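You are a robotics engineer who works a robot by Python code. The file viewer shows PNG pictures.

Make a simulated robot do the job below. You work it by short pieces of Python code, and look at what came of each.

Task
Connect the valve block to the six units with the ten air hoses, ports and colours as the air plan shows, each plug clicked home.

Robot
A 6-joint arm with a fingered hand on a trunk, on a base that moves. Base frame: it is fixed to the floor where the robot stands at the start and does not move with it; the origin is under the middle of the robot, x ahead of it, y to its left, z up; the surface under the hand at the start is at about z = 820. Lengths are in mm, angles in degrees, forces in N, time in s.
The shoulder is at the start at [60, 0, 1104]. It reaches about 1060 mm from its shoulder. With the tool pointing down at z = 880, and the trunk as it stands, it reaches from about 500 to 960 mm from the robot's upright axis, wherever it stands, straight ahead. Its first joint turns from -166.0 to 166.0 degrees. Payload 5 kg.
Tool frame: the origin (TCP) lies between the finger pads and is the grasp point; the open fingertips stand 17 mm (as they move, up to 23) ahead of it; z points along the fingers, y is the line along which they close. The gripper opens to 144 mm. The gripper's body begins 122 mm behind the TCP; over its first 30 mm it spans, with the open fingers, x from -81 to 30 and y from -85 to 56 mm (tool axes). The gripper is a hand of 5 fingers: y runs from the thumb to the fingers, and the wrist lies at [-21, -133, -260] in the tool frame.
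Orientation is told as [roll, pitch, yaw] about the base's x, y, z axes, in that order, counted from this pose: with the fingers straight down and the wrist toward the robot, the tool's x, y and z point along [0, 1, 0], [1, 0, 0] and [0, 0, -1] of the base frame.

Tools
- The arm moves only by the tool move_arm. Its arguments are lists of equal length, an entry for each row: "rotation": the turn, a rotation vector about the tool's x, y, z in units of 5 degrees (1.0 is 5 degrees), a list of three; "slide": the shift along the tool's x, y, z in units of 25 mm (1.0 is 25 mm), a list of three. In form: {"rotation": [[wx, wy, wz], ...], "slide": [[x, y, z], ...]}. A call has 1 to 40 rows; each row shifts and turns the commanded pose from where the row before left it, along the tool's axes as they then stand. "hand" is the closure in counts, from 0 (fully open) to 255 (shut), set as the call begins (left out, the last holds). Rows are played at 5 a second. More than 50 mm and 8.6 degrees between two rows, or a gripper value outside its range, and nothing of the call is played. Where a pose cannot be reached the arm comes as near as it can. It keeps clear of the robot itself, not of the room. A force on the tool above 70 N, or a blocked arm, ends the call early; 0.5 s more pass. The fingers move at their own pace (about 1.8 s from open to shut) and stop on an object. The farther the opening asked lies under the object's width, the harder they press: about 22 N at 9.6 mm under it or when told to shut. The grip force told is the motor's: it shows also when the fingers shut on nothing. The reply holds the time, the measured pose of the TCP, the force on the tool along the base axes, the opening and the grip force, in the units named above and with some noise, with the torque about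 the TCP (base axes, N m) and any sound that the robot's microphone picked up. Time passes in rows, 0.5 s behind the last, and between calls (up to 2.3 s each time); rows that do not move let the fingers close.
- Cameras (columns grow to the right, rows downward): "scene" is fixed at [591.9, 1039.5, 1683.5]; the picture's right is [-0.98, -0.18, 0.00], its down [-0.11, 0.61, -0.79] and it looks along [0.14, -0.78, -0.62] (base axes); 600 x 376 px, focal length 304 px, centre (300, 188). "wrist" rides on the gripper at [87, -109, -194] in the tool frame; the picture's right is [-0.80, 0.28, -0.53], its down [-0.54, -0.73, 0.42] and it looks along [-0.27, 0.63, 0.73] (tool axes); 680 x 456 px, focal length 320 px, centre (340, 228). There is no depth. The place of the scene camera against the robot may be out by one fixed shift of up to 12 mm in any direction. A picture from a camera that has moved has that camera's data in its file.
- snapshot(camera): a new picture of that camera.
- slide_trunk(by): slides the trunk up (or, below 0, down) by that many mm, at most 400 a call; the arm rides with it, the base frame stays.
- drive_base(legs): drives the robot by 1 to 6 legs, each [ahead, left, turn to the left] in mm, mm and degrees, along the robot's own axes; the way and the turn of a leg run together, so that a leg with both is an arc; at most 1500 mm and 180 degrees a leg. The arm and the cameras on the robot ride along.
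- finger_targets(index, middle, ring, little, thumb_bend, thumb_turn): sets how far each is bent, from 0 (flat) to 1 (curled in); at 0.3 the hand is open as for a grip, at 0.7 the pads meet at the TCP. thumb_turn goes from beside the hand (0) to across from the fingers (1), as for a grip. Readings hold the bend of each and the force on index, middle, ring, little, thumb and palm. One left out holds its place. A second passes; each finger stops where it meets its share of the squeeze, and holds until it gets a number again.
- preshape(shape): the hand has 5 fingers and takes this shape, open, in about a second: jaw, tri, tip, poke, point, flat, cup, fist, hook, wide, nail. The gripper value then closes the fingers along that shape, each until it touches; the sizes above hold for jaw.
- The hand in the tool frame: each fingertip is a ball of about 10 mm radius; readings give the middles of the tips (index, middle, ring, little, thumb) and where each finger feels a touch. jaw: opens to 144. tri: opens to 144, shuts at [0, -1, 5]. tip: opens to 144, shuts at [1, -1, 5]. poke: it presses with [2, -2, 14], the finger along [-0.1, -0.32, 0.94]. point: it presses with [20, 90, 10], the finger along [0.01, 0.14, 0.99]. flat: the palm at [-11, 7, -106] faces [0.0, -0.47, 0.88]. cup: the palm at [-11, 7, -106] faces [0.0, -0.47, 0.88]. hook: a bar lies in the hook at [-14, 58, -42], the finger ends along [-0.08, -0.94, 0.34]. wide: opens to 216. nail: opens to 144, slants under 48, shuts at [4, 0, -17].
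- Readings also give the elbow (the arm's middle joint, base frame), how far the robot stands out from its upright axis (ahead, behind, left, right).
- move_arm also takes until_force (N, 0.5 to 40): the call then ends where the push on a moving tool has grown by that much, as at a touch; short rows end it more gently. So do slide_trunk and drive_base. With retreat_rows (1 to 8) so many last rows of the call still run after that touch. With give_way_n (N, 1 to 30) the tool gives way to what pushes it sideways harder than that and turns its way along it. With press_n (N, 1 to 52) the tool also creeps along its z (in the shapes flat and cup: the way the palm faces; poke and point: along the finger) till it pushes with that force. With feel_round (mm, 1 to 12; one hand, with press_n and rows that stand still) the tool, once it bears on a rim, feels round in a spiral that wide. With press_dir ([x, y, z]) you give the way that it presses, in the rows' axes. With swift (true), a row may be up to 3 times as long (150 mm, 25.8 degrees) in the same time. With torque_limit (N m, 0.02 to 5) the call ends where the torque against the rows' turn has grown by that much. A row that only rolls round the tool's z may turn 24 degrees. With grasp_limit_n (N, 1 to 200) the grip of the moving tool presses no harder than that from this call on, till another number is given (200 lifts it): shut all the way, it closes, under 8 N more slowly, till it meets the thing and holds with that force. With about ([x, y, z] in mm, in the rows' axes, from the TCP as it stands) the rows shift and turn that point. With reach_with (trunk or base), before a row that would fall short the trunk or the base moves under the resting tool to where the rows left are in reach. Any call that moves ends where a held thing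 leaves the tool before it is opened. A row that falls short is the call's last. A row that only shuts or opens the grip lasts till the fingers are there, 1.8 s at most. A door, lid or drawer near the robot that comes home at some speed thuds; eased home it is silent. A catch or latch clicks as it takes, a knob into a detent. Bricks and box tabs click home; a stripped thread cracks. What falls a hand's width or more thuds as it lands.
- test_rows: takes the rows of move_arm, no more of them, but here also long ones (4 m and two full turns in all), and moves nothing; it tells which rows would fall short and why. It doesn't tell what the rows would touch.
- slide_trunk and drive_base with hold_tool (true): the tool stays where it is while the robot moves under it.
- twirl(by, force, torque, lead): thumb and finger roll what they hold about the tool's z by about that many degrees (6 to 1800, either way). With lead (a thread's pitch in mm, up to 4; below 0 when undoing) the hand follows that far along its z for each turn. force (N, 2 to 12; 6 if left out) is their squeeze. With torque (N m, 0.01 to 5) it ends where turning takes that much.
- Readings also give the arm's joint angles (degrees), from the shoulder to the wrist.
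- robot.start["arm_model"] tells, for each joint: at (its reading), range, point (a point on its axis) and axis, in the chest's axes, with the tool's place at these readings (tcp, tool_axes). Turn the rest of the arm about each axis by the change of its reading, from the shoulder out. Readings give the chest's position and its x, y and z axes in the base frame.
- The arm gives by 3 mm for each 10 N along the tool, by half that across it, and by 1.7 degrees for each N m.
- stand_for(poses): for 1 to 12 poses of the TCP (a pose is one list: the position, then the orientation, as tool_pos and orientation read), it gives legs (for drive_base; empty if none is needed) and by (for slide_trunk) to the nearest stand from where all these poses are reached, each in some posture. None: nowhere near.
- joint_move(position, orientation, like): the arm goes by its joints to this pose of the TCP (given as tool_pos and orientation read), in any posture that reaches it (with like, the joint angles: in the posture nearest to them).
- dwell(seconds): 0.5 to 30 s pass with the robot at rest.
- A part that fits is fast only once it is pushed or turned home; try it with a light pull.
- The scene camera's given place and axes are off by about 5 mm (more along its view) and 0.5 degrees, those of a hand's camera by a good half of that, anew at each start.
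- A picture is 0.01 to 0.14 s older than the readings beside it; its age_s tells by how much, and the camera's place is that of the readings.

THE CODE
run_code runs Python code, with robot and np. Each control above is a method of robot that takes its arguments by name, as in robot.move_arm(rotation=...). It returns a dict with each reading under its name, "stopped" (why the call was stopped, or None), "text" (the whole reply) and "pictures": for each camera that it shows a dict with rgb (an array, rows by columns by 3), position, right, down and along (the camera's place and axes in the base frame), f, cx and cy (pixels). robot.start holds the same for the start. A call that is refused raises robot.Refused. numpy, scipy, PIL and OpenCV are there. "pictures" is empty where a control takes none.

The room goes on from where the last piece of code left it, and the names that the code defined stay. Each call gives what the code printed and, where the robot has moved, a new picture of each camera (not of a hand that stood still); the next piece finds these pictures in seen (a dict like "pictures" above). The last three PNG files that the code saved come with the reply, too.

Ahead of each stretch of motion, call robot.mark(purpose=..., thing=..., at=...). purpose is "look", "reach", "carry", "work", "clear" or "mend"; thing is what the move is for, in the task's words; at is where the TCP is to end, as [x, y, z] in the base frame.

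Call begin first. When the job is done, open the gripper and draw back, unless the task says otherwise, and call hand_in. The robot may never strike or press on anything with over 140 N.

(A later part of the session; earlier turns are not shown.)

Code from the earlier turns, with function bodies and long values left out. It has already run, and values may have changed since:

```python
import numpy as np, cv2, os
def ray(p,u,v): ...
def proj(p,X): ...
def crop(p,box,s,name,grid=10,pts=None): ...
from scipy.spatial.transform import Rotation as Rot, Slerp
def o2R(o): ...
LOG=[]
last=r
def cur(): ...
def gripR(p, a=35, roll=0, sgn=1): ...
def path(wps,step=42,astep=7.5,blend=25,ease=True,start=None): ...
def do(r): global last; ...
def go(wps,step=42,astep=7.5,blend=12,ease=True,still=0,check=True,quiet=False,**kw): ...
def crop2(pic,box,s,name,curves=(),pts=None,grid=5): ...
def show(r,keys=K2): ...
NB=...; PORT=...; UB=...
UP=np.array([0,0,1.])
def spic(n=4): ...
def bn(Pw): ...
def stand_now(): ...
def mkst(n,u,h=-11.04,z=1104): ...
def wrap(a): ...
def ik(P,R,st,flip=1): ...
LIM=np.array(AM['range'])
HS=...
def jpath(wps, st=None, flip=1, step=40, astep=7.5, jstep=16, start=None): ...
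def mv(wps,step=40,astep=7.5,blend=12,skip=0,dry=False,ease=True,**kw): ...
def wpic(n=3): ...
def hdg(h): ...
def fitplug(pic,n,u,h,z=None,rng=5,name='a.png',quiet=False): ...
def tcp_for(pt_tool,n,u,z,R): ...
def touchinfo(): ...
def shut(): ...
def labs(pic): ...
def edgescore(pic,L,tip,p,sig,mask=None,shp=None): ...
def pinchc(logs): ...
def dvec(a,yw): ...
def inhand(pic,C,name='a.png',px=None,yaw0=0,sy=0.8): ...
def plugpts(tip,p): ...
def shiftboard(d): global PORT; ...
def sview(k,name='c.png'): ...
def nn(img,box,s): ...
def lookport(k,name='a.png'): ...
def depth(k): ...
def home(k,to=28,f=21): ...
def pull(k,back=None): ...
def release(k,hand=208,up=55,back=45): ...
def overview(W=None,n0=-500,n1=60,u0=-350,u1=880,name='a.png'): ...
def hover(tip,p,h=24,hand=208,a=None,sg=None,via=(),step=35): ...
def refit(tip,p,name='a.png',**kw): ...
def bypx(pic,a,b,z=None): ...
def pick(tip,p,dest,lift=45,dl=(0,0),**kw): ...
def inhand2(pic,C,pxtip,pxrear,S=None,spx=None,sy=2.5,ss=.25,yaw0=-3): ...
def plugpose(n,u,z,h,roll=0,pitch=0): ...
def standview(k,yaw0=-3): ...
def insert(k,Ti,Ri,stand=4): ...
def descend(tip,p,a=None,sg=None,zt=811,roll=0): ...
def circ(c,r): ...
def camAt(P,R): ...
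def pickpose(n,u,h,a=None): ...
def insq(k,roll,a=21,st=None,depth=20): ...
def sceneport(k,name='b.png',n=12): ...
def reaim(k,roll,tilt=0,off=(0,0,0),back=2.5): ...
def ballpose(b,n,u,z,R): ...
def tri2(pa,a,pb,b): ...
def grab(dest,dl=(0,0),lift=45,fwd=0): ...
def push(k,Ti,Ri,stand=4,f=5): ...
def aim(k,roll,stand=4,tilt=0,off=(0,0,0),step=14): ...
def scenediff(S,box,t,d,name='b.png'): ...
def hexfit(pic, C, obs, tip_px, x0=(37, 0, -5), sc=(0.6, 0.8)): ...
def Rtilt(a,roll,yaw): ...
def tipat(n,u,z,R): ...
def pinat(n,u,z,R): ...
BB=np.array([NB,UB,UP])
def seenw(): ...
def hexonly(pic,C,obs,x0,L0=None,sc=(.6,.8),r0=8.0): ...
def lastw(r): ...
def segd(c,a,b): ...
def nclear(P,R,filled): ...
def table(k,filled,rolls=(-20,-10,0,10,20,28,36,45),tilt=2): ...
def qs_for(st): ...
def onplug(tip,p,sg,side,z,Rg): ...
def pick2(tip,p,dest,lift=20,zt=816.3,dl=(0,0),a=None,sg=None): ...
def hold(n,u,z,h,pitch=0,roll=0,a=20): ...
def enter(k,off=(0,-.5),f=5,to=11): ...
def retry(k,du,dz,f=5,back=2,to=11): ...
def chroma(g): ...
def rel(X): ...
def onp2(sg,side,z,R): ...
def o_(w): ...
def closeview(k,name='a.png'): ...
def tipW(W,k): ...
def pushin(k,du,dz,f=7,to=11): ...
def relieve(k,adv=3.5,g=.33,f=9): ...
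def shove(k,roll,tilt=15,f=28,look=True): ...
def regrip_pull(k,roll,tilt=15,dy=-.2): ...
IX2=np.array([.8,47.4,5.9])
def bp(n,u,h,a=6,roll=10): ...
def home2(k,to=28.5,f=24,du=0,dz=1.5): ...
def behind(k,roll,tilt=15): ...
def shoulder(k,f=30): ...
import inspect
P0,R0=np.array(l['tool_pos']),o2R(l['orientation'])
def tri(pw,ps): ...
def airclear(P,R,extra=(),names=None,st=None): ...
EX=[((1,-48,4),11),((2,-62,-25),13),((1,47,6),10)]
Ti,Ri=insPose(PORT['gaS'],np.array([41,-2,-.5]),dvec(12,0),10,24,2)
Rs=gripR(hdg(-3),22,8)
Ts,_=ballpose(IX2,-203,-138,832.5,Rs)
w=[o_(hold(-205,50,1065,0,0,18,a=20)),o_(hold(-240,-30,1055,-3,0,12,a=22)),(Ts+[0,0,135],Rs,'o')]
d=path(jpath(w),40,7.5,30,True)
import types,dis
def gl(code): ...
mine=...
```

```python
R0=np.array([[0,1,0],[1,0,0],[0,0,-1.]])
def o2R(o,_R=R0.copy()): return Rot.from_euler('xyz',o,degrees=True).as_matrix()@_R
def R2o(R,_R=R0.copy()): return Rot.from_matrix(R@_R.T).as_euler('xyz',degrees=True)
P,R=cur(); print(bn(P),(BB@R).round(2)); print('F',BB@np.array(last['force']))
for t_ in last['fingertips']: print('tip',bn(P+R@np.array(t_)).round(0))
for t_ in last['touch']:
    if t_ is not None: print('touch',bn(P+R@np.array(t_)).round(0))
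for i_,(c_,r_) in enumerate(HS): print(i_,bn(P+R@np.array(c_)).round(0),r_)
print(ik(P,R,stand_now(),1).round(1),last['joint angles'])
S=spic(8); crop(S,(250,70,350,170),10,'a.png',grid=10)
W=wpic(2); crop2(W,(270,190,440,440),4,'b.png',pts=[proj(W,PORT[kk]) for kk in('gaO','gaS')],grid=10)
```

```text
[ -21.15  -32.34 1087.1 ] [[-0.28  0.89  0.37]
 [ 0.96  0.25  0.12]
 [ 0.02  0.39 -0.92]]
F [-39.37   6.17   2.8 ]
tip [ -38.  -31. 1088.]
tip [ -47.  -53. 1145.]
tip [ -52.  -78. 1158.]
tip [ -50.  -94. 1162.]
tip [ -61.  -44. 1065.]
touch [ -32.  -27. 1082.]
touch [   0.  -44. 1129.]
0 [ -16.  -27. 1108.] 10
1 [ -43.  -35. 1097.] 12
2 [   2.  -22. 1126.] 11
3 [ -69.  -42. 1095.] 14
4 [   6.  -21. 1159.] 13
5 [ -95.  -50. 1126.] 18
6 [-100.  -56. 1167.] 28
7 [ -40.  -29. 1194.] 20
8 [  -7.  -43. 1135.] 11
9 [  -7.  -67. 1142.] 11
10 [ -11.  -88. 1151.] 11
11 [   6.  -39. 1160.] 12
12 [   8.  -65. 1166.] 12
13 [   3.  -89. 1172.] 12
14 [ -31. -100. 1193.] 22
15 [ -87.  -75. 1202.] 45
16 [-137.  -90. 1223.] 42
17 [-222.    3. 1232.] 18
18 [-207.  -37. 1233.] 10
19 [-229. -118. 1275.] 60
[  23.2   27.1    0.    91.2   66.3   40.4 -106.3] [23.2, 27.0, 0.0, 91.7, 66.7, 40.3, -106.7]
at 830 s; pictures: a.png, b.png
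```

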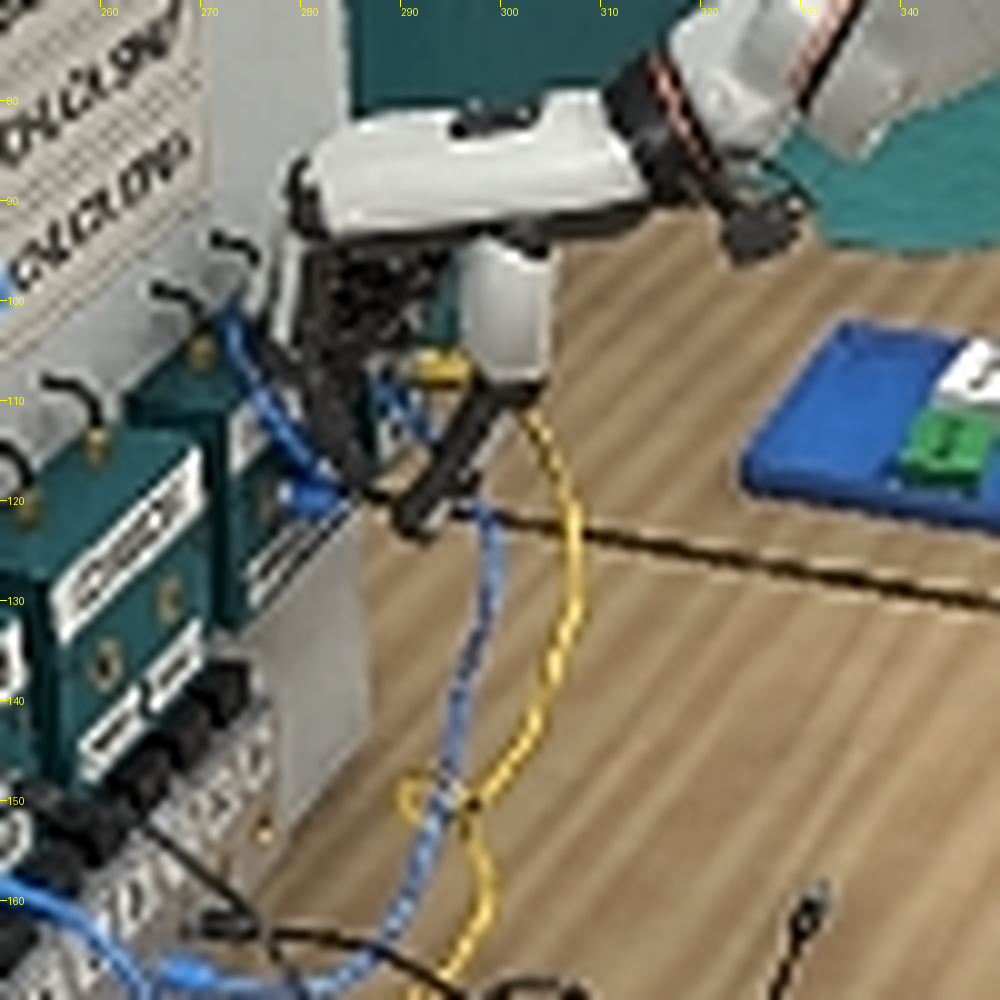

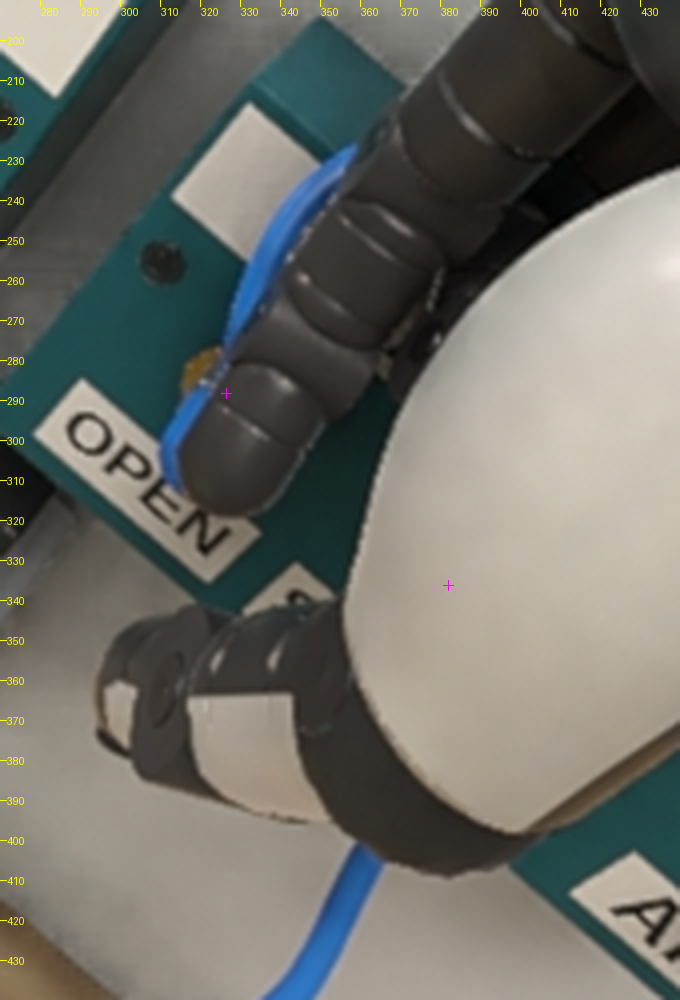

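```python
P,R=cur()
robot.mark(purpose='mend',thing='hand, back off from the GATE unit',at=(P-110*NB+15*UP).round().tolist())
r=go([(P-20*NB+6*UP,R),(P-60*NB+14*UP,R)],step=7,blend=5,ease=False); print(BB@np.array(r['force']),r['finger forces'])
```

```text
clock: 831.7 | tool_pos: [826.7, -152.5, 1080.9] | orientation: [2.3, -19.3, 3.9] | force: [-21.7, -1.8, -27.8] | wrist_torque: [-0.13, 1.17, 0.03] | grip_width: 71.6 | gripper_force: 0.0 | finger forces: [0.1, 0.0, 0.0, 0.0, 0.0, 0.1] | fingertips: [[0.7, 38.4, 4.5], [-13.3, -5.5, -66.2], [-34.9, -9.8, -78.0], [-50.5, -11.9, -87.5], [0.0, -46.9, 4.6]]
   >> stops so far: 2, the hardest at 79 N
[-20.97  -5.87 -27.8 ] [0.1, 0.0, 0.0, 0.0, 0.0, 0.1]
at 832 s; pictures: scene, wrist
```

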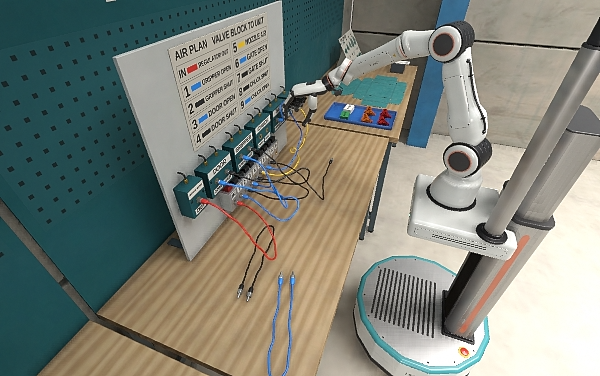

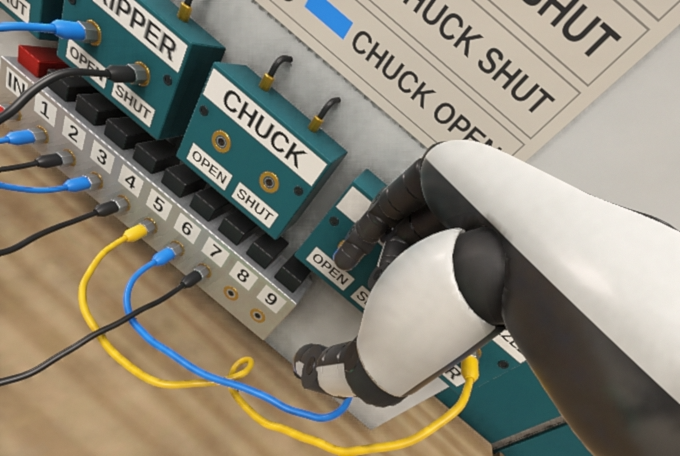

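```python
P,R=cur(); print(bn(P),(BB@R).round(2)); print(last['text'])
for t_ in last['fingertips']: print('tip',bn(P+R@np.array(t_)).round(0))
S=spic(12); crop(S,(265,85,325,135),16,'a.png',grid=5,pts=[proj(S,P+R@np.array(t_)) for t_ in last['fingertips']]+[proj(S,PORT['gaO']),proj(S,PORT['gaO']-35*NB)])
W=wpic(2); crop2(W,(310,170,440,320),7,'b.png',pts=[proj(W,PORT['gaO']-s_*NB) for s_ in(0,35)],grid=10)
```

```text
[ -80.11  -36.05 1080.9 ] [[-0.27  0.91  0.31]
 [ 0.96  0.24  0.12]
 [ 0.04  0.33 -0.94]]
clock: 831.7
tool_pos: [826.7, -152.5, 1080.9]
orientation: [2.3, -19.3, 3.9]
force: [-21.7, -1.8, -27.8]
wrist_torque: [-0.13, 1.17, 0.03]
grip_width: 71.6
gripper_force: 0.0
shape: nail
bend: [0.54, 0.93, 0.95, 0.96, 0.51, 1.0]
finger forces: [0.1, 0.0, 0.0, 0.0, 0.0, 0.1]
fingertips: [[0.7, 38.4, 4.5], [-13.3, -5.5, -66.2], [-34.9, -9.8, -78.0], [-50.5, -11.9, -87.5], [0.0, -46.9, 4.6]]
joint angles: [25.5, 19.8, 0.0, 100.8, 62.7, 41.9, -105.3]
elbow: [316.9, 24.6, 1462.9]
joints allow a turn about the tool's z of: [30.0, -80.0]
trunk travel left (down, up): [-548.0, 42.0]
robot x, y, heading: [131.6, 128.8, -11.0]
stands out: [789.0, 319.0, 319.0, 319.0]
chest position: [133.7, 128.9, 1137.0]
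chest axes: [[0.9814, -0.1921, -0.0011], [0.1921, 0.9814, 0.001], [0.0009, -0.0012, 1.0]]
stops so far: 2, the hardest at 79 N
tip [ -44.  -26. 1089.]
tip [-102.  -58. 1141.]
tip [-104.  -82. 1150.]
tip [-104.  -98. 1158.]
tip [-121.  -47. 1061.]
at 832 s; pictures: a.png, b.png
```

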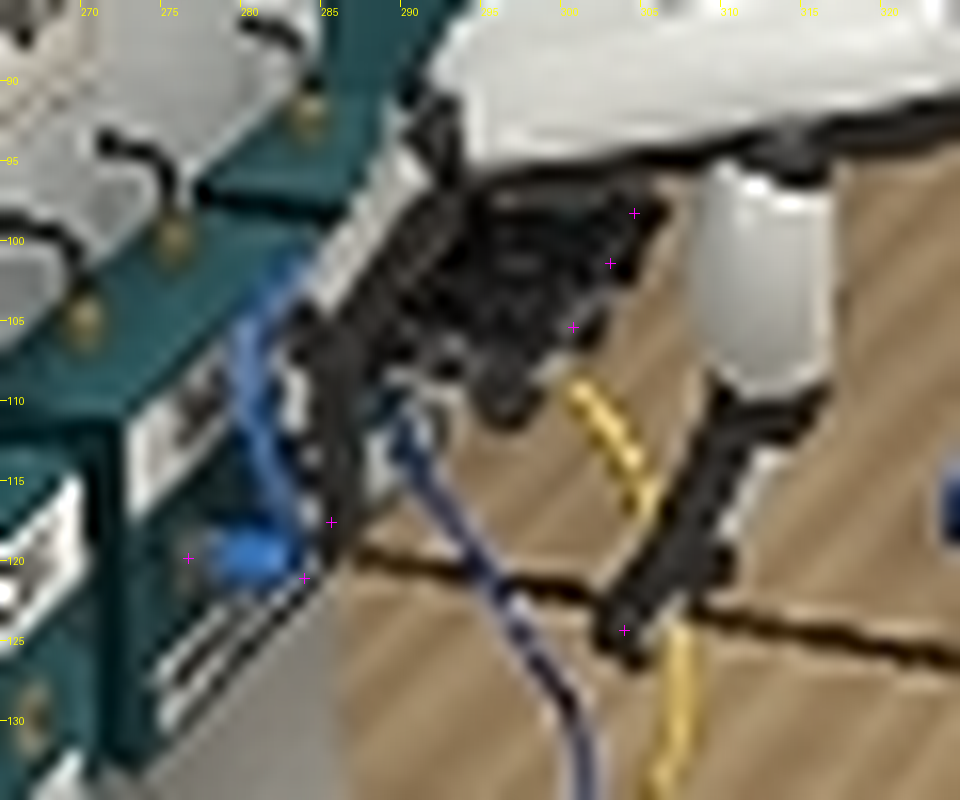

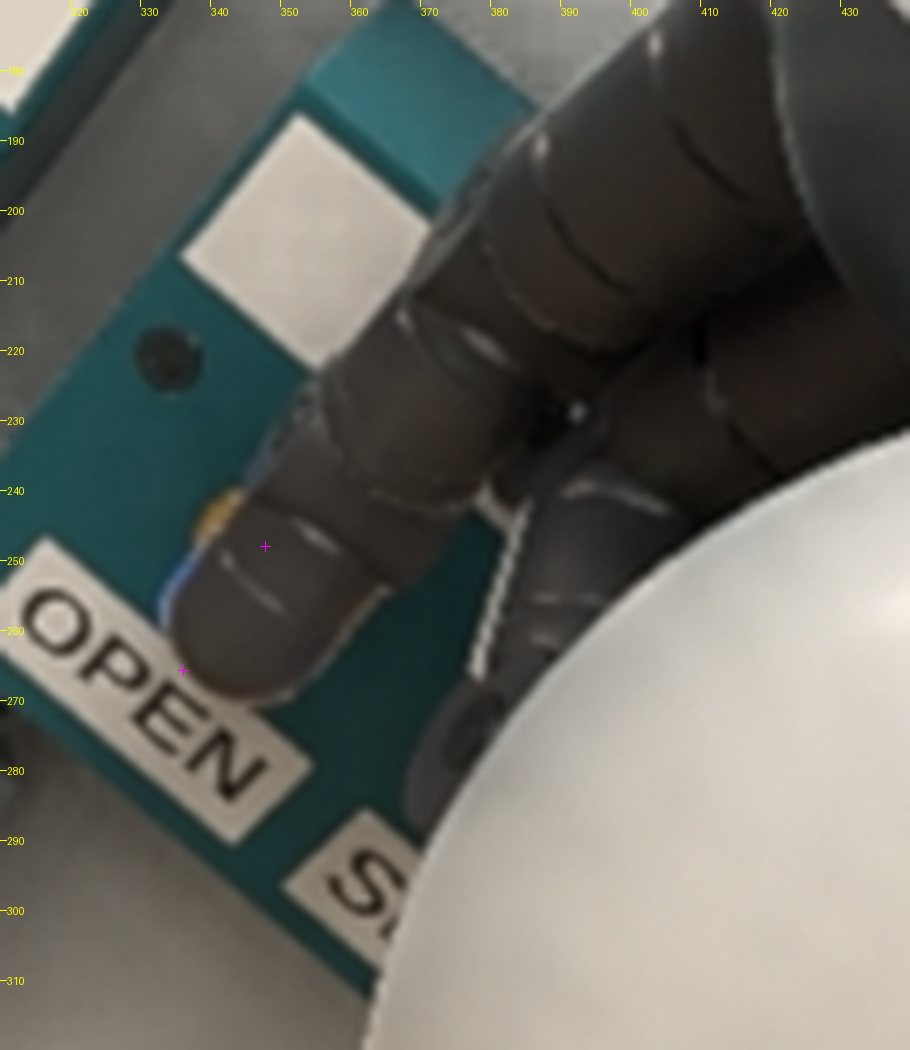

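```python
P,R=cur()
r=go([(P-16*NB-3*UB-14*UP,R)],step=5,blend=0,ease=False,still=1); print(bn(cur()[0]),BB@np.array(r['force']),r['wrist_torque'],r['fingertips'][0])
S=spic(8); P,R=cur(); crop(S,(265,85,325,135),16,'a.png',grid=5)
```

```text
clock: 833.7 | tool_pos: [815.3, -153.2, 1074.9] | orientation: [2.4, -19.9, 3.7] | force: [-13.5, -2.0, -17.8] | wrist_torque: [-0.08, 0.86, -0.03] | grip_width: 75.7 | gripper_force: 0.1 | finger forces: [0.0, 0.1, 0.0, 0.0, 0.1, 0.1] | fingertips: [[-0.1, 50.0, 4.7], [-13.3, -5.5, -66.2], [-34.9, -9.8, -78.0], [-50.5, -11.9, -87.5], [0.0, -46.9, 4.6]]
   >> stops so far: 2, the hardest at 79 N
[ -91.17  -38.89 1074.9 ] [-12.88  -4.51 -17.8 ] [-0.08, 0.86, -0.03] [-0.1, 50.0, 4.7]
at 834 s; pictures: scene, wrist, a.png
```

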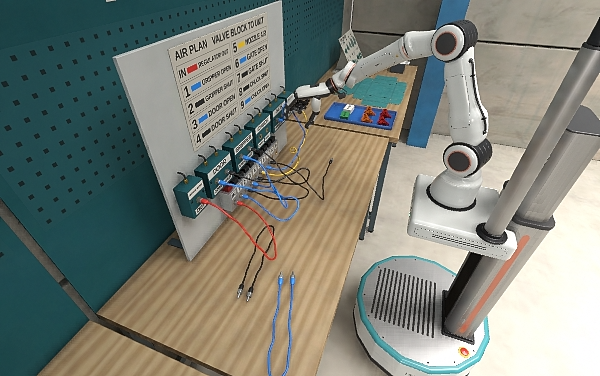

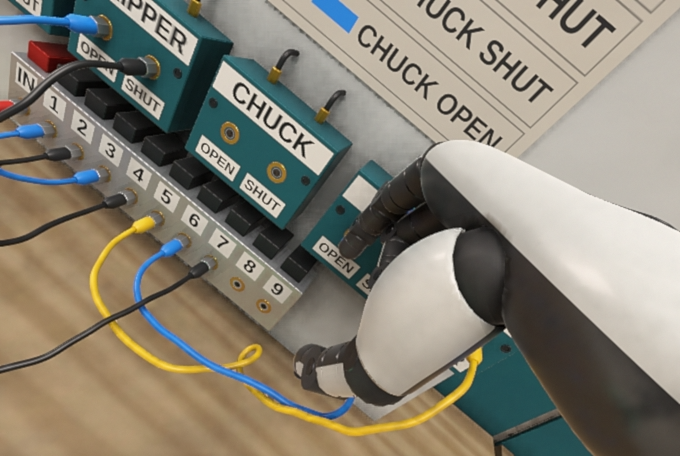

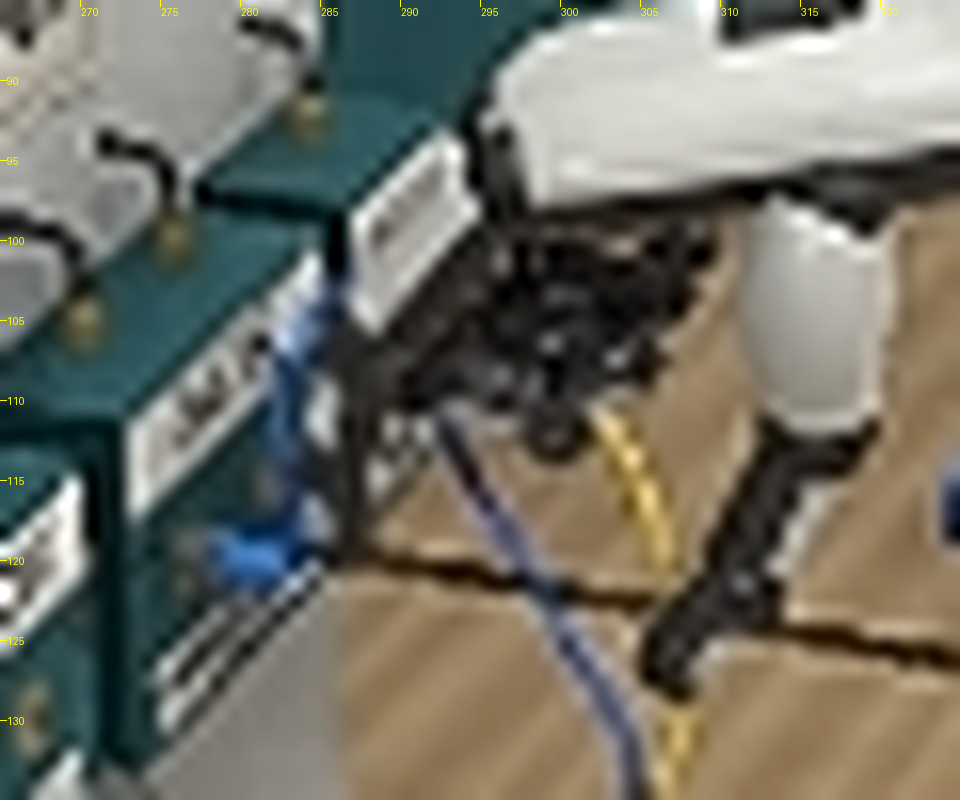

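```python
for i_ in range(3):
    P,R=cur(); F_=np.array(last['force']); m_=np.linalg.norm(F_)
    if m_<3: break
    r=go([(P+F_/m_*min(18,4+.7*m_),R)],step=6,blend=0,ease=False,quiet=True); P,R=cur()
    print(bn(P).round(1),(BB@np.array(r['force'])).round(1),r['wrist_torque'],r['fingertips'][0],bn(P+R@np.array(r['fingertips'][0])).round(1),r['finger forces'])
S=spic(8); crop(S,(265,85,325,135),16,'a.png',grid=5)
```

```text
>> stops so far: 2, the hardest at 79 N
[ -99.7  -40.7 1064.4] [-7.  -1.4 -7.2] [0.02, 0.3, -0.01] [-1.1, 54.4, 4.7] [ -48.7  -28.2 1079.6] [0.0, 0.1, 0.1, 0.0, 0.1, 0.0]
   >> stops so far: 2, the hardest at 79 N
[-105.   -39.9 1060.9] [-2.  -2.   0.6] [-0.01, -0.1, -0.06] [-0.4, 49.9, 4.8] [ -58.4  -28.2 1075.1] [0.0, 0.0, 0.1, 0.1, 0.0, 0.0]
at 836 s; pictures: scene, wrist, a.png
```

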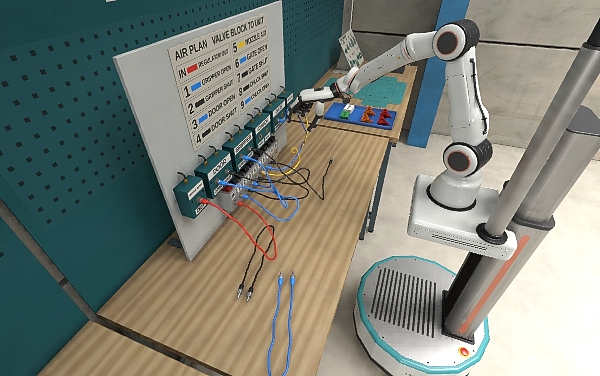

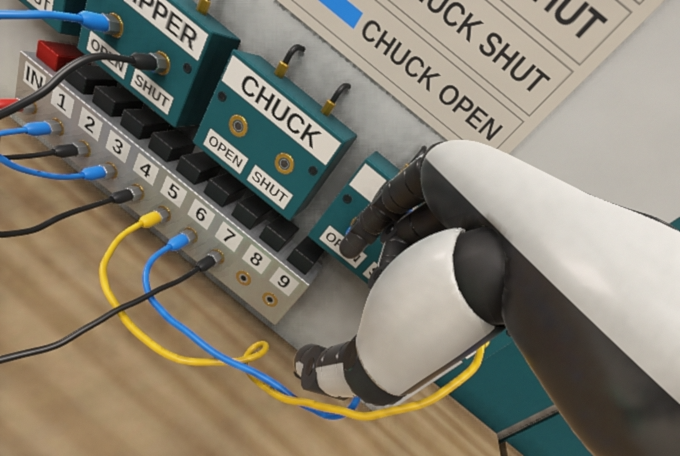

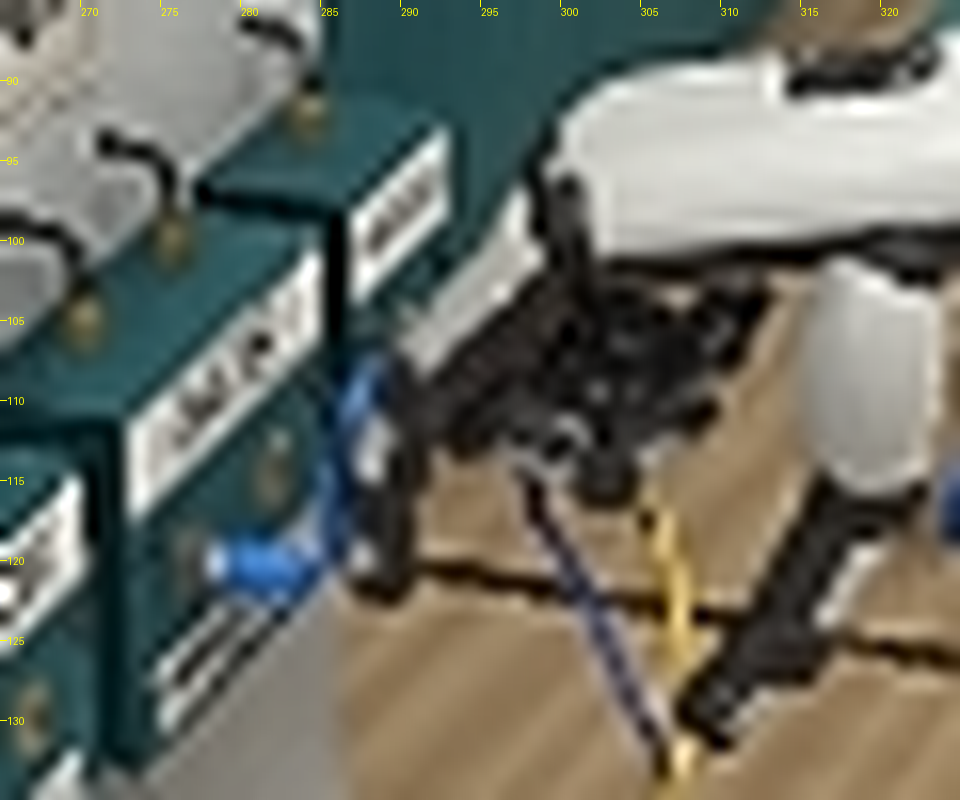

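```python
P,R=cur()
r=go([(P-30*NB-8*UP,R),(P-85*NB-8*UP,R)],step=8,blend=5,ease=False,until_force=5,quiet=True); P,R=cur()
print(bn(P).round(1),(BB@np.array(r['force'])).round(1),r['wrist_torque'],r['fingertips'][0],bn(P+R@np.array(r['fingertips'][0])).round(1),r['finger forces'])
S=spic(8); crop(S,(265,85,345,175),11,'a.png',grid=5)
```

```text
>> stops so far: 2, the hardest at 79 N
[-190.1  -39.6 1051.8] [0.  0.5 0.2] [0.02, 0.03, 0.0] [-0.1, 45.3, 5.3] [-147.5  -28.4 1063.7] [0.0, 0.0, 0.0, 0.2, 0.1, 0.1]
at 840 s; pictures: scene, wrist, a.png
```

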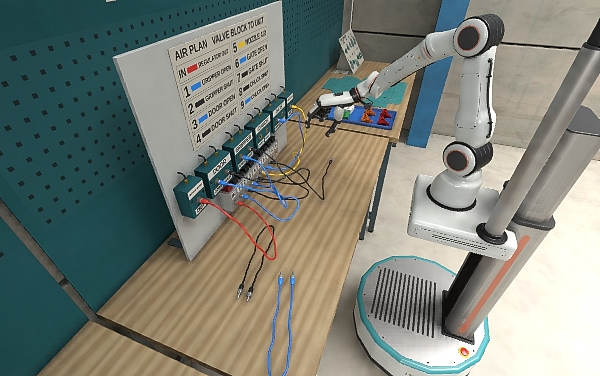

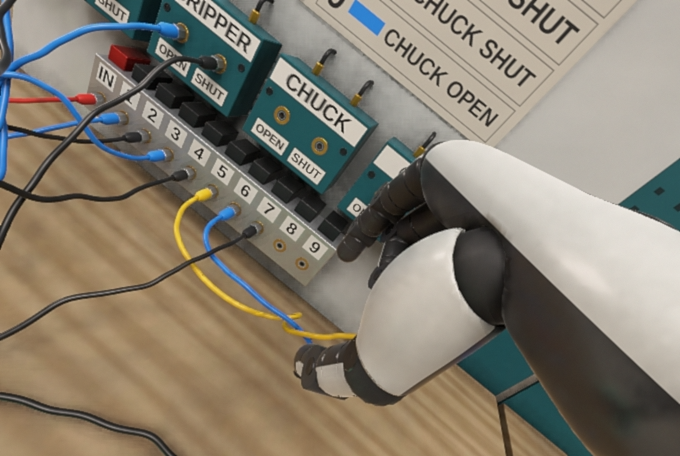

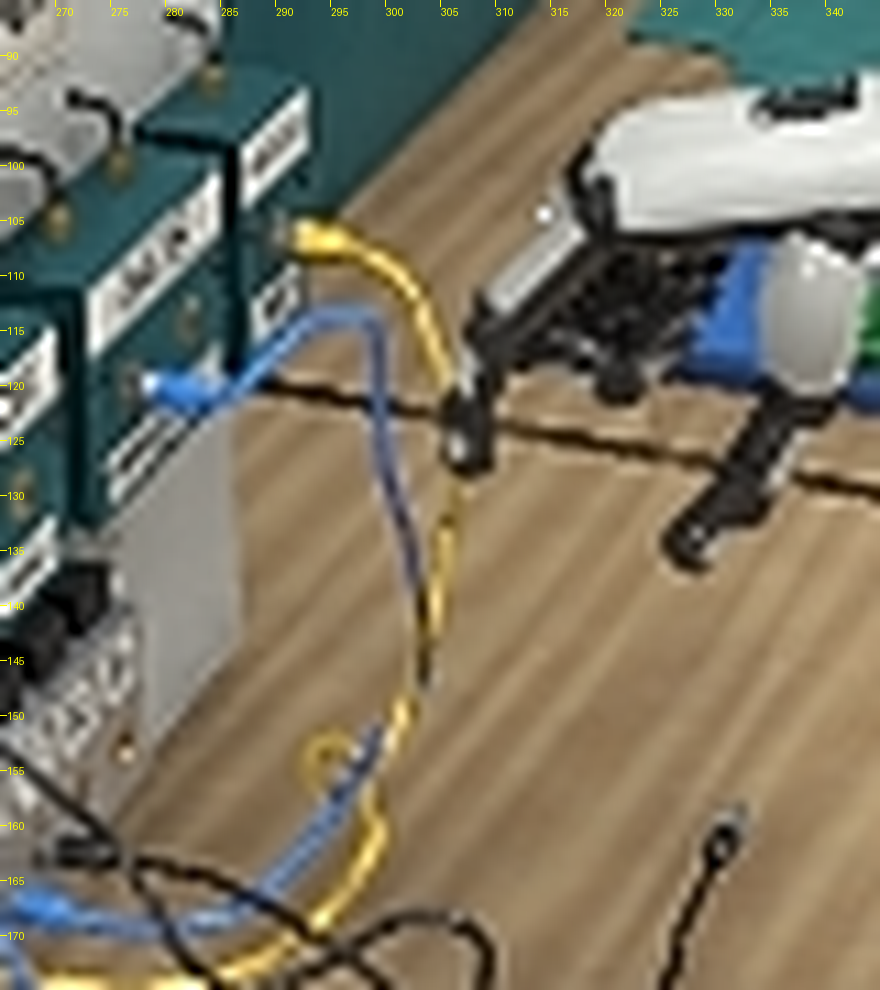

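```python
_go0=go
def go(wps,**kw):
    P_,R_=cur(); q_=ik(P_,R_,stand_now(),1)
    assert q_ is not None and np.abs(wrap(q_-np.array(last['joint angles']))).max()<10,'pose model and joints disagree'
    return _go0(wps,**kw)
P,R=cur(); print(ik(P,R,stand_now(),1).round(1),last['joint angles'])
wps_=[o_(hold(-235,-50,1040,30,0,10,a=20)),o_(hold(-255,-95,990,-15,0,5,a=22))]
print(mv(wps_,blend=30,dry=True))
for P_,R_ in path(jpath(wps_),40,7.5,30,True): print(bn(P_).round(0),ik(P_,R_,stand_now(),1).round(0))
```

```text
[  33.2    9.3    0.   121.7   74.4   48.3 -127.7] [33.1, 8.9, 0.0, 121.7, 74.1, 48.3, -127.3]
CHECK True 20 rows; qmin [   9.    3.    0.  109.  -68.   30. -120.] qmax [ 33.  12.   0. 124.  69.  51. 131.] dq 16.0 clear (np.float64(136.8), ('units', 4)) row 3
True
[-192.  -40. 1051.] [  33.   10.    0.  120.   69.   48. -120.]
[-195.  -41. 1049.] [  33.   11.    0.  117.   61.   47. -105.]
[-198.  -41. 1048.] [ 32.  11.   0. 114.  52.  47. -91.]
[-201.  -42. 1046.] [ 31.  12.   0. 112.  44.  47. -77.]
[-205.  -43. 1044.] [ 30.  12.   0. 110.  36.  47. -64.]
[-208.  -44. 1043.] [ 29.  12.   0. 109.  29.  46. -51.]
[-212.  -45. 1041.] [ 28.  12.   0. 109.  22.  45. -37.]
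[-216.  -45. 1039.] [ 27.  11.   0. 110.  15.  43. -24.]
[-220.  -46. 1037.] [ 25.  10.   0. 111.   9.  41. -10.]
[-223.  -47. 1035.] [ 24.   8.   0. 114.   3.  38.   4.]
[-227.  -48. 1033.] [ 22.   6.   0. 117.  -4.  35.  18.]
[-231.  -49. 1031.] [ 21.   4.   0. 120. -11.  31.  34.]
[-235.  -52. 1027.] [ 20.   3.   0. 122. -19.  30.  50.]
[-239.  -58. 1020.] [ 19.   3.   0. 123. -28.  32.  64.]
[-242.  -65. 1013.] [ 17.   4.   0. 122. -35.  36.  75.]
[-245.  -72. 1005.] [ 16.   5.   0. 122. -42.  40.  87.]
[-248.  -79.  997.] [ 14.   7.   0. 122. -50.  43.  99.]
[-251.  -86.  990.] [ 12.   8.   0. 123. -57.  46. 112.]
[-254.  -93.  982.] [ 10.   9.   0. 124. -65.  50. 125.]
[-255.  -96.  979.] [  9.  10.   0. 124. -68.  51. 131.]
at 840 s; pictures: scene, wrist
```

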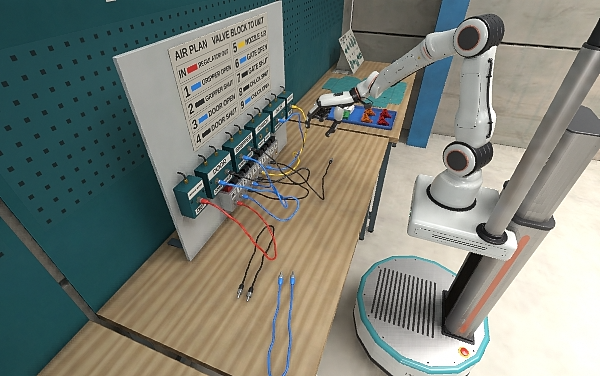

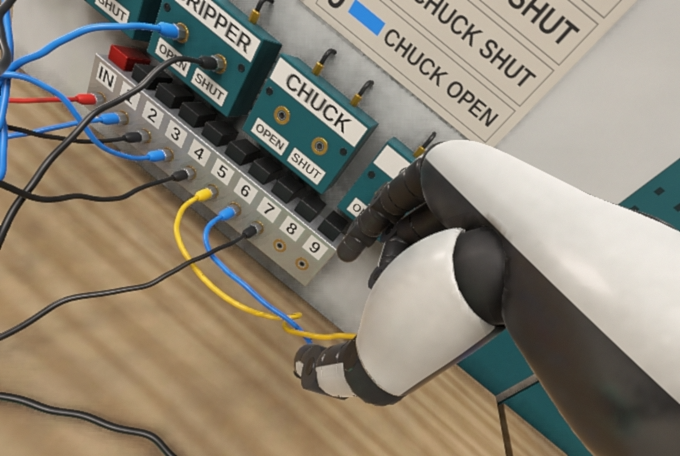

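```python
Tq,Rq=pickpose(-228,-155,-80.5)
robot.mark(purpose='reach',thing='loose black hose plug',at=Tq.round().tolist())
r=mv(wps_,blend=30,hand=208); print(bn(cur()[0]))
W=wpic(2); S=spic(10)
crop(W,(0,0,680,456),2,'a.png',grid=50,pts=[proj(W,PORT[kk]) for kk in('gaO','gaS','noz')]); crop(S,(265,85,345,175),11,'b.png',grid=5)
```

```text
CHECK True 20 rows; qmin [   9.    3.    0.  109.  -68.   30. -120.] qmax [ 33.  12.   0. 124.  69.  51. 131.] dq 16.0 clear (np.float64(136.8), ('units', 4)) row 3
clock: 844.8 | tool_pos: [643.6, -175.8, 980.0] | orientation: [21.7, 4.8, -115.7] | force: [-0.1, 0.7, -0.7] | wrist_torque: [-0.01, -0.01, -0.02] | grip_width: 25.8 | gripper_force: 0.0 | finger forces: [0.0, 0.1, 0.0, 0.0, 0.0, 0.0] | fingertips: [[3.9, 22.7, -15.4], [-13.6, -6.6, -67.6], [-34.9, -9.8, -78.0], [-51.7, -11.2, -87.6], [2.7, -25.3, -17.9]]
   >> stops so far: 2, the hardest at 79 N
[-255.52  -93.51  980.  ]
at 845 s; pictures: scene, wrist, a.png, b.png
```

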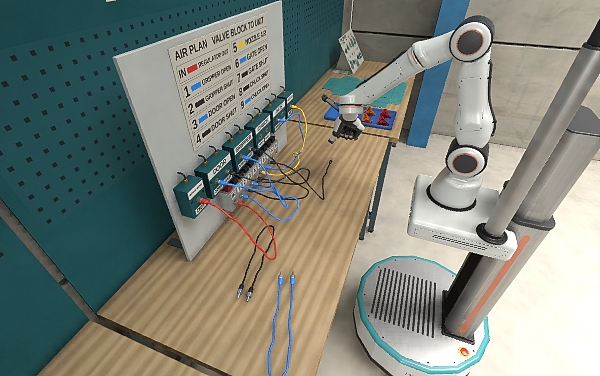

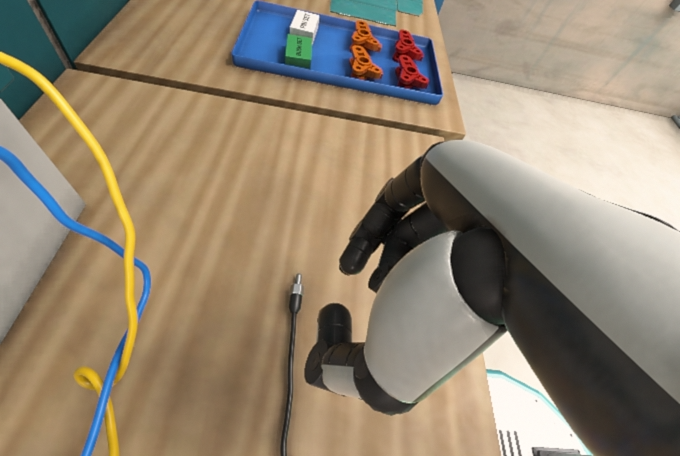

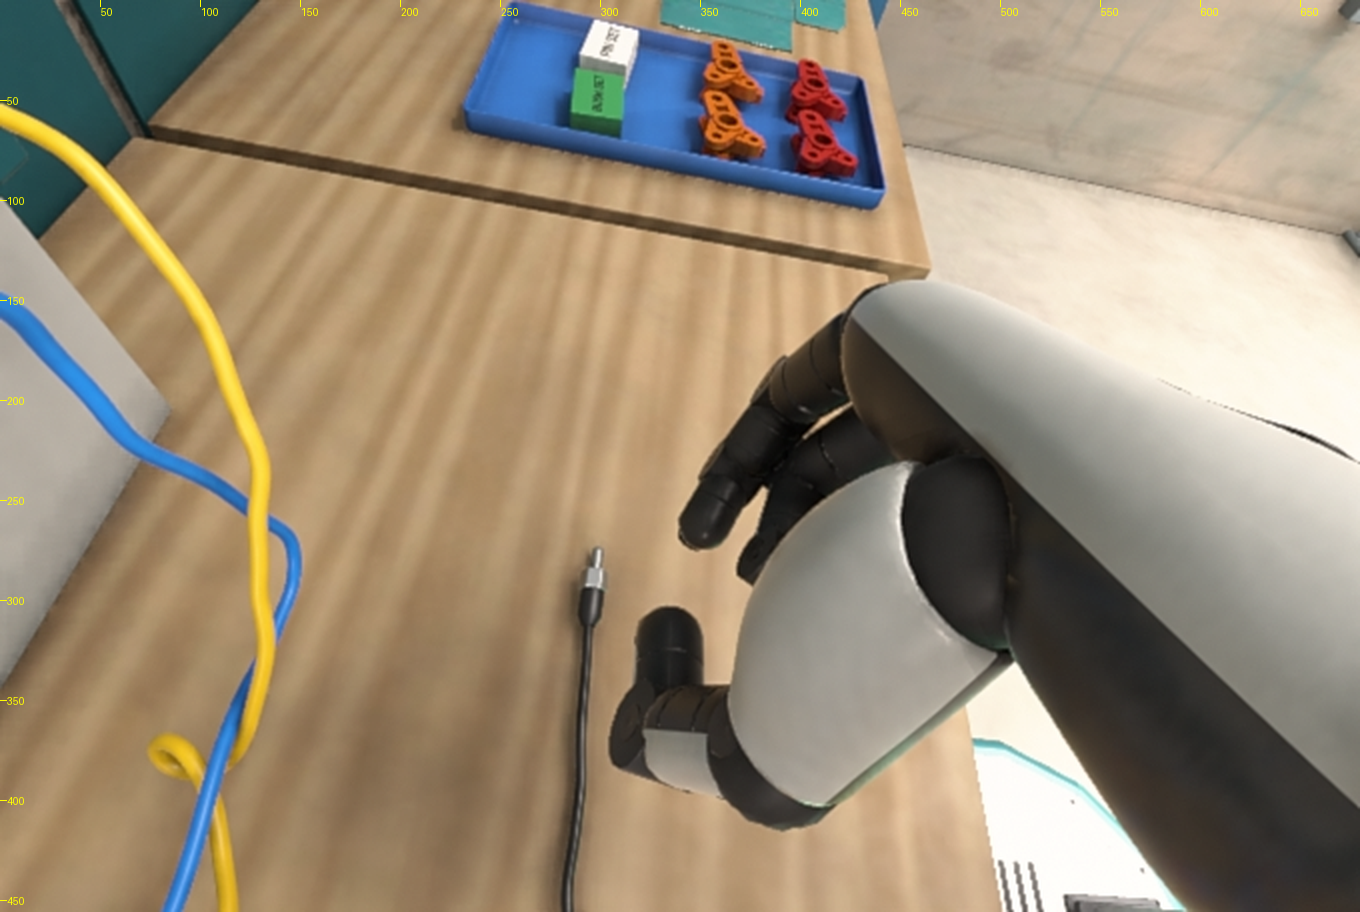

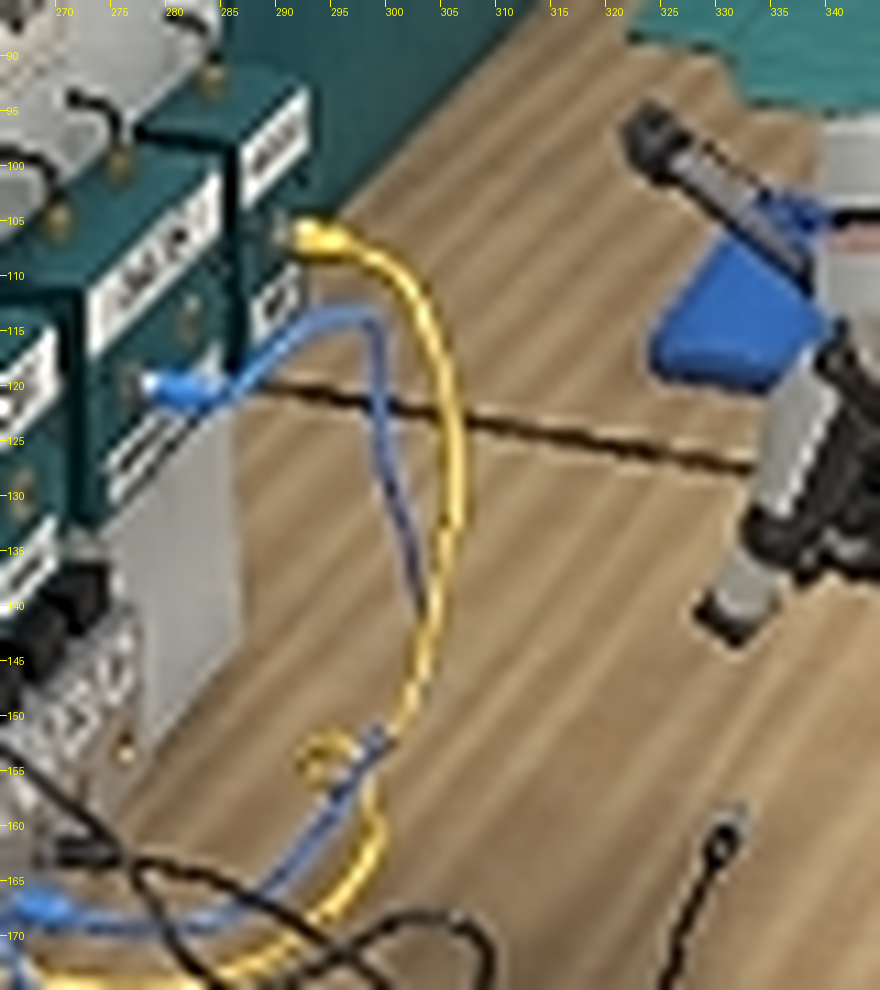

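```python
def curve3(Wp,pw,Sp,ps):
    ps=np.array(ps,float); dense=np.concatenate([np.linspace(a,b,30) for a,b in zip(ps[:-1],ps[1:])]); out=[]
    for a in pw:
        res=[tri2(Wp,a,Sp,b) for b in dense]; e=np.array([x[1] for x in res])
        mins=[i for i in range(len(e)) if e[i]<5 and e[i]==e[max(0,i-25):i+25].min()]
        out.append([(res[i][0].tolist(),float(e[i])) for i in mins][:3]); print(a,out[-1])
    return out
o1=curve3(W,[(0,153),(30,182),(65,220),(100,238),(130,257),(146,275),(143,300),(130,327),(115,365),(100,410),(87,455)],S,[(285,121),(288,118.5),(292,114.5),(296,113.3),(299,114.5),(299.5,121),(300,128),(302,135),(303.5,141),(302,147),(299,152.5),(295,159),(291,164),(286,168),(278,169),(270,168)])
o2=curve3(W,[(0,58),(35,77),(70,115),(100,155),(115,195),(129,230),(130,280),(133,325),(125,365),(115,383)],S,[(293,106),(296,107),(301,109.5),(304,115),(306,122),(306.5,130),(305,138),(303.5,145),(301,150.5),(298,153)])
tip,p=bypx(W,(299,273),(294,315))
tip,p=fitplug(W,*bn(tip-26*p)[:2],np.degrees(np.arctan2(p@UB,p@NB)))
```

```text
(0, 153) [([-71.0, -117.0, 1060.0], 0.0)]
(30, 182) [([-73.0, -117.0, 1039.0], 0.3)]
(65, 220) [([-77.0, -113.0, 1007.0], 0.2)]
(100, 238) [([-82.0, -119.0, 975.0], 0.2), ([170.0, -316.0, 575.0], 0.5)]
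(130, 257) [([-89.0, -123.0, 941.0], 0.1), ([57.0, -247.0, 658.0], 0.2)]
(146, 275) [([-83.0, -128.0, 892.0], 2.6), ([-83.0, -128.0, 892.0], 2.6)]
(143, 300) []
(130, 327) [([-104.0, -70.0, 929.0], 1.8), ([-104.0, -70.0, 929.0], 1.8)]
(115, 365) [([-115.0, -40.0, 951.0], 0.0), ([-108.0, -42.0, 933.0], 0.0), ([-107.0, -43.0, 932.0], 0.0)]
(100, 410) [([-126.0, -14.0, 971.0], 0.0), ([-108.0, -15.0, 928.0], 0.0)]
(87, 455) [([-133.0, 7.0, 983.0], 0.1), ([-133.0, 7.0, 982.0], 0.1), ([-121.0, 8.0, 953.0], 0.0)]
(0, 58) [([-47.0, -174.0, 1072.0], 0.2)]
(35, 77) [([-62.0, -171.0, 1065.0], 0.0)]
(70, 115) [([-78.0, -161.0, 1050.0], 0.0)]
(100, 155) [([-90.0, -152.0, 1028.0], 0.2)]
(115, 195) [([-101.0, -133.0, 1013.0], 0.2)]
(129, 230) [([-106.0, -121.0, 990.0], 0.1)]
(130, 280) [([-110.0, -93.0, 968.0], 0.0)]
(133, 325) [([-98.0, -77.0, 908.0], 0.5), ([-97.0, -77.0, 906.0], 0.5), ([-96.0, -78.0, 905.0], 0.5)]
(125, 365) [([-112.0, -43.0, 932.0], 2.6), ([-112.0, -43.0, 931.0], 2.6), ([-111.0, -43.0, 929.0], 2.6)]
(115, 383) [([-121.0, -29.0, 954.0], 0.0), ([-121.0, -29.0, 953.0], 0.0), ([-120.0, -29.0, 952.0], 0.0)]
by pixels: middle [-229.9 -152.8  827.5] heading -89.1 len 53.8
plug middle n,u,heading [-231.  -150.9  -87.6] score 10.06
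at 845 s; pictures: a.png
```

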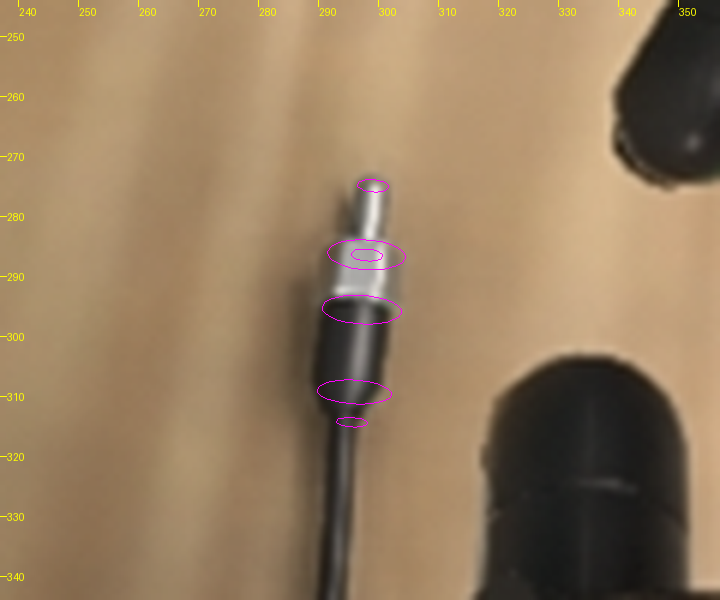

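```python
def onU(Sp,px,u):
    o_1,d_1=ray(Sp,*px); s_=(u-bn(o_1)[1])/(d_1@UB); return bn(o_1+s_*d_1).round(0)
print('boot end',onU(S,(284.5,121),-26),'port',onU(S,(276.7,120),-26))
for px in[(288,118.5),(292,114.5),(296,113.3),(299,114.5)]: print(px,[onU(S,px,u_).tolist() for u_ in(-40,-70,-100,-117)])
for tl in(35,45,55,65):
  for hd_ in(-25,-10,0):
    Rf=gripR(hdg(hd_),tl,0)
    print(tl,hd_,[(ik(*ballpose(IX2,n_,u_,z_,Rf),stand_now(),1).round(0)[3:].tolist(),nclear(*ballpose(IX2,n_,u_,z_,Rf),['gaO','noz'])[0]) for n_,u_,z_ in((-25,-80,1100),(-25,-45,1010))])
```

```text
boot end [ -37.  -26. 1072.] port [   0.  -26. 1070.]
(288, 118.5) [[-48.0, -40.0, 1080.0], [-35.0, -70.0, 1064.0], [-22.0, -100.0, 1048.0], [-15.0, -117.0, 1039.0]]
(292, 114.5) [[-68.0, -40.0, 1102.0], [-55.0, -70.0, 1087.0], [-43.0, -100.0, 1071.0], [-36.0, -117.0, 1063.0]]
(296, 113.3) [[-87.0, -40.0, 1110.0], [-75.0, -70.0, 1095.0], [-63.0, -100.0, 1081.0], [-56.0, -117.0, 1072.0]]
(299, 114.5) [[-100.0, -40.0, 1107.0], [-89.0, -70.0, 1092.0], [-77.0, -100.0, 1077.0], [-71.0, -117.0, 1069.0]]
35 -25 [([69.0, -77.0, 86.0, 123.0], (30, 'gaO', 1)), ([73.0, -77.0, 82.0, 134.0], (10, 'gaO', 4))]
35 -10 [([85.0, -73.0, 66.0, 124.0], (30, 'gaO', 1)), ([89.0, -78.0, 62.0, 138.0], (15, 'gaO', 4))]
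35 0 [([93.0, -71.0, 52.0, 123.0], (30, 'gaO', 1)), ([97.0, -80.0, 50.0, 139.0], (17, 'gaO', 2))]
45 -25 [([79.0, -84.0, 79.0, 141.0], (28, 'gaO', 1)), ([82.0, -86.0, 76.0, 152.0], (18, 'gaO', 4))]
45 -10 [([95.0, -84.0, 58.0, 145.0], (28, 'gaO', 1)), ([97.0, -91.0, 57.0, 159.0], (20, 'gaO', 2))]
45 0 [([102.0, -85.0, 44.0, 147.0], (29, 'gaO', 1)), ([105.0, -97.0, 45.0, 165.0], (21, 'gaO', 2))]
55 -25 [([87.0, -94.0, 75.0, 159.0], (25, 'gaO', 1)), ([88.0, -96.0, 75.0, 169.0], (23, 'gaO', 2))]
55 -10 [([102.0, -99.0, 55.0, 168.0], (26, 'gaO', 1)), ([103.0, -106.0, 58.0, -180.0], (25, 'gaO', 2))]
55 0 [([109.0, -106.0, 42.0, 175.0], (27, 'gaO', 1)), ([111.0, -118.0, 48.0, -170.0], (26, 'gaO', 2))]
65 -25 [([92.0, -105.0, 76.0, 175.0], (23, 'gaO', 1)), ([91.0, -107.0, 78.0, -176.0], (28, 'gaO', 2))]
65 -10 [([107.0, -116.0, 58.0, -172.0], (23, 'gaO', 1)), ([107.0, -122.0, 64.0, -162.0], (30, 'gaO', 2))]
65 0 [([114.0, -128.0, 47.0, -161.0], (24, 'gaO', 1)), ([114.0, -136.0, 56.0, -151.0], (31, 'gaO', 2))]
at 845 s; pictures: none, as the robot has not moved
```

```python
Rf=gripR(hdg(1),45,0)
bp=lambda n_,u_,z_:ballpose(IX2,n_,u_,z_,Rf)
wps_=[o_(bp(-130,-85,1085)),bp(-75,-78,1114),bp(-28,-76,1112)]
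if mv(wps_,blend=25,dry=True):
    robot.mark(purpose='mend',thing='blue GATE OPEN hose, bend it down away from GATE SHUT',at=bp(-38,-45,1000)[0].round().tolist())
    r=mv(wps_,blend=25,step=32,hand=125,quiet=True); P,R=cur(); print(bn(P+R@np.array(r['fingertips'][0])),bn(P+R@np.array(r['fingertips'][4])),r['force'])
    W=wpic(2); crop(W,(170,130,450,400),4,'a.png',grid=20,pts=[proj(W,PORT[kk]) for kk in('gaO','gaS','noz')]); S=spic(8); crop(S,(265,85,345,175),11,'b.png',grid=5)
```

```text
CHECK True 8 rows; qmin [  1.   6.   0. 103. -91.  41. 134.] qmax [  7.  18.   0. 125. -71.  50. 155.] dq 8.0 clear (np.float64(31.3), ('units', 1)) row 7
CHECK True 10 rows; qmin [  1.   6.   0. 103. -91.  41. 133.] qmax [  8.  18.   0. 125. -70.  51. 156.] dq 6.0 clear (np.float64(31.3), ('units', 1)) row 9
   >> stops so far: 2, the hardest at 79 N
[ -30.47  -74.5  1113.82] [ -33.05   20.57 1114.23] [-0.3, -0.1, 0.1]
at 847 s; pictures: scene, wrist, a.png, b.png
```

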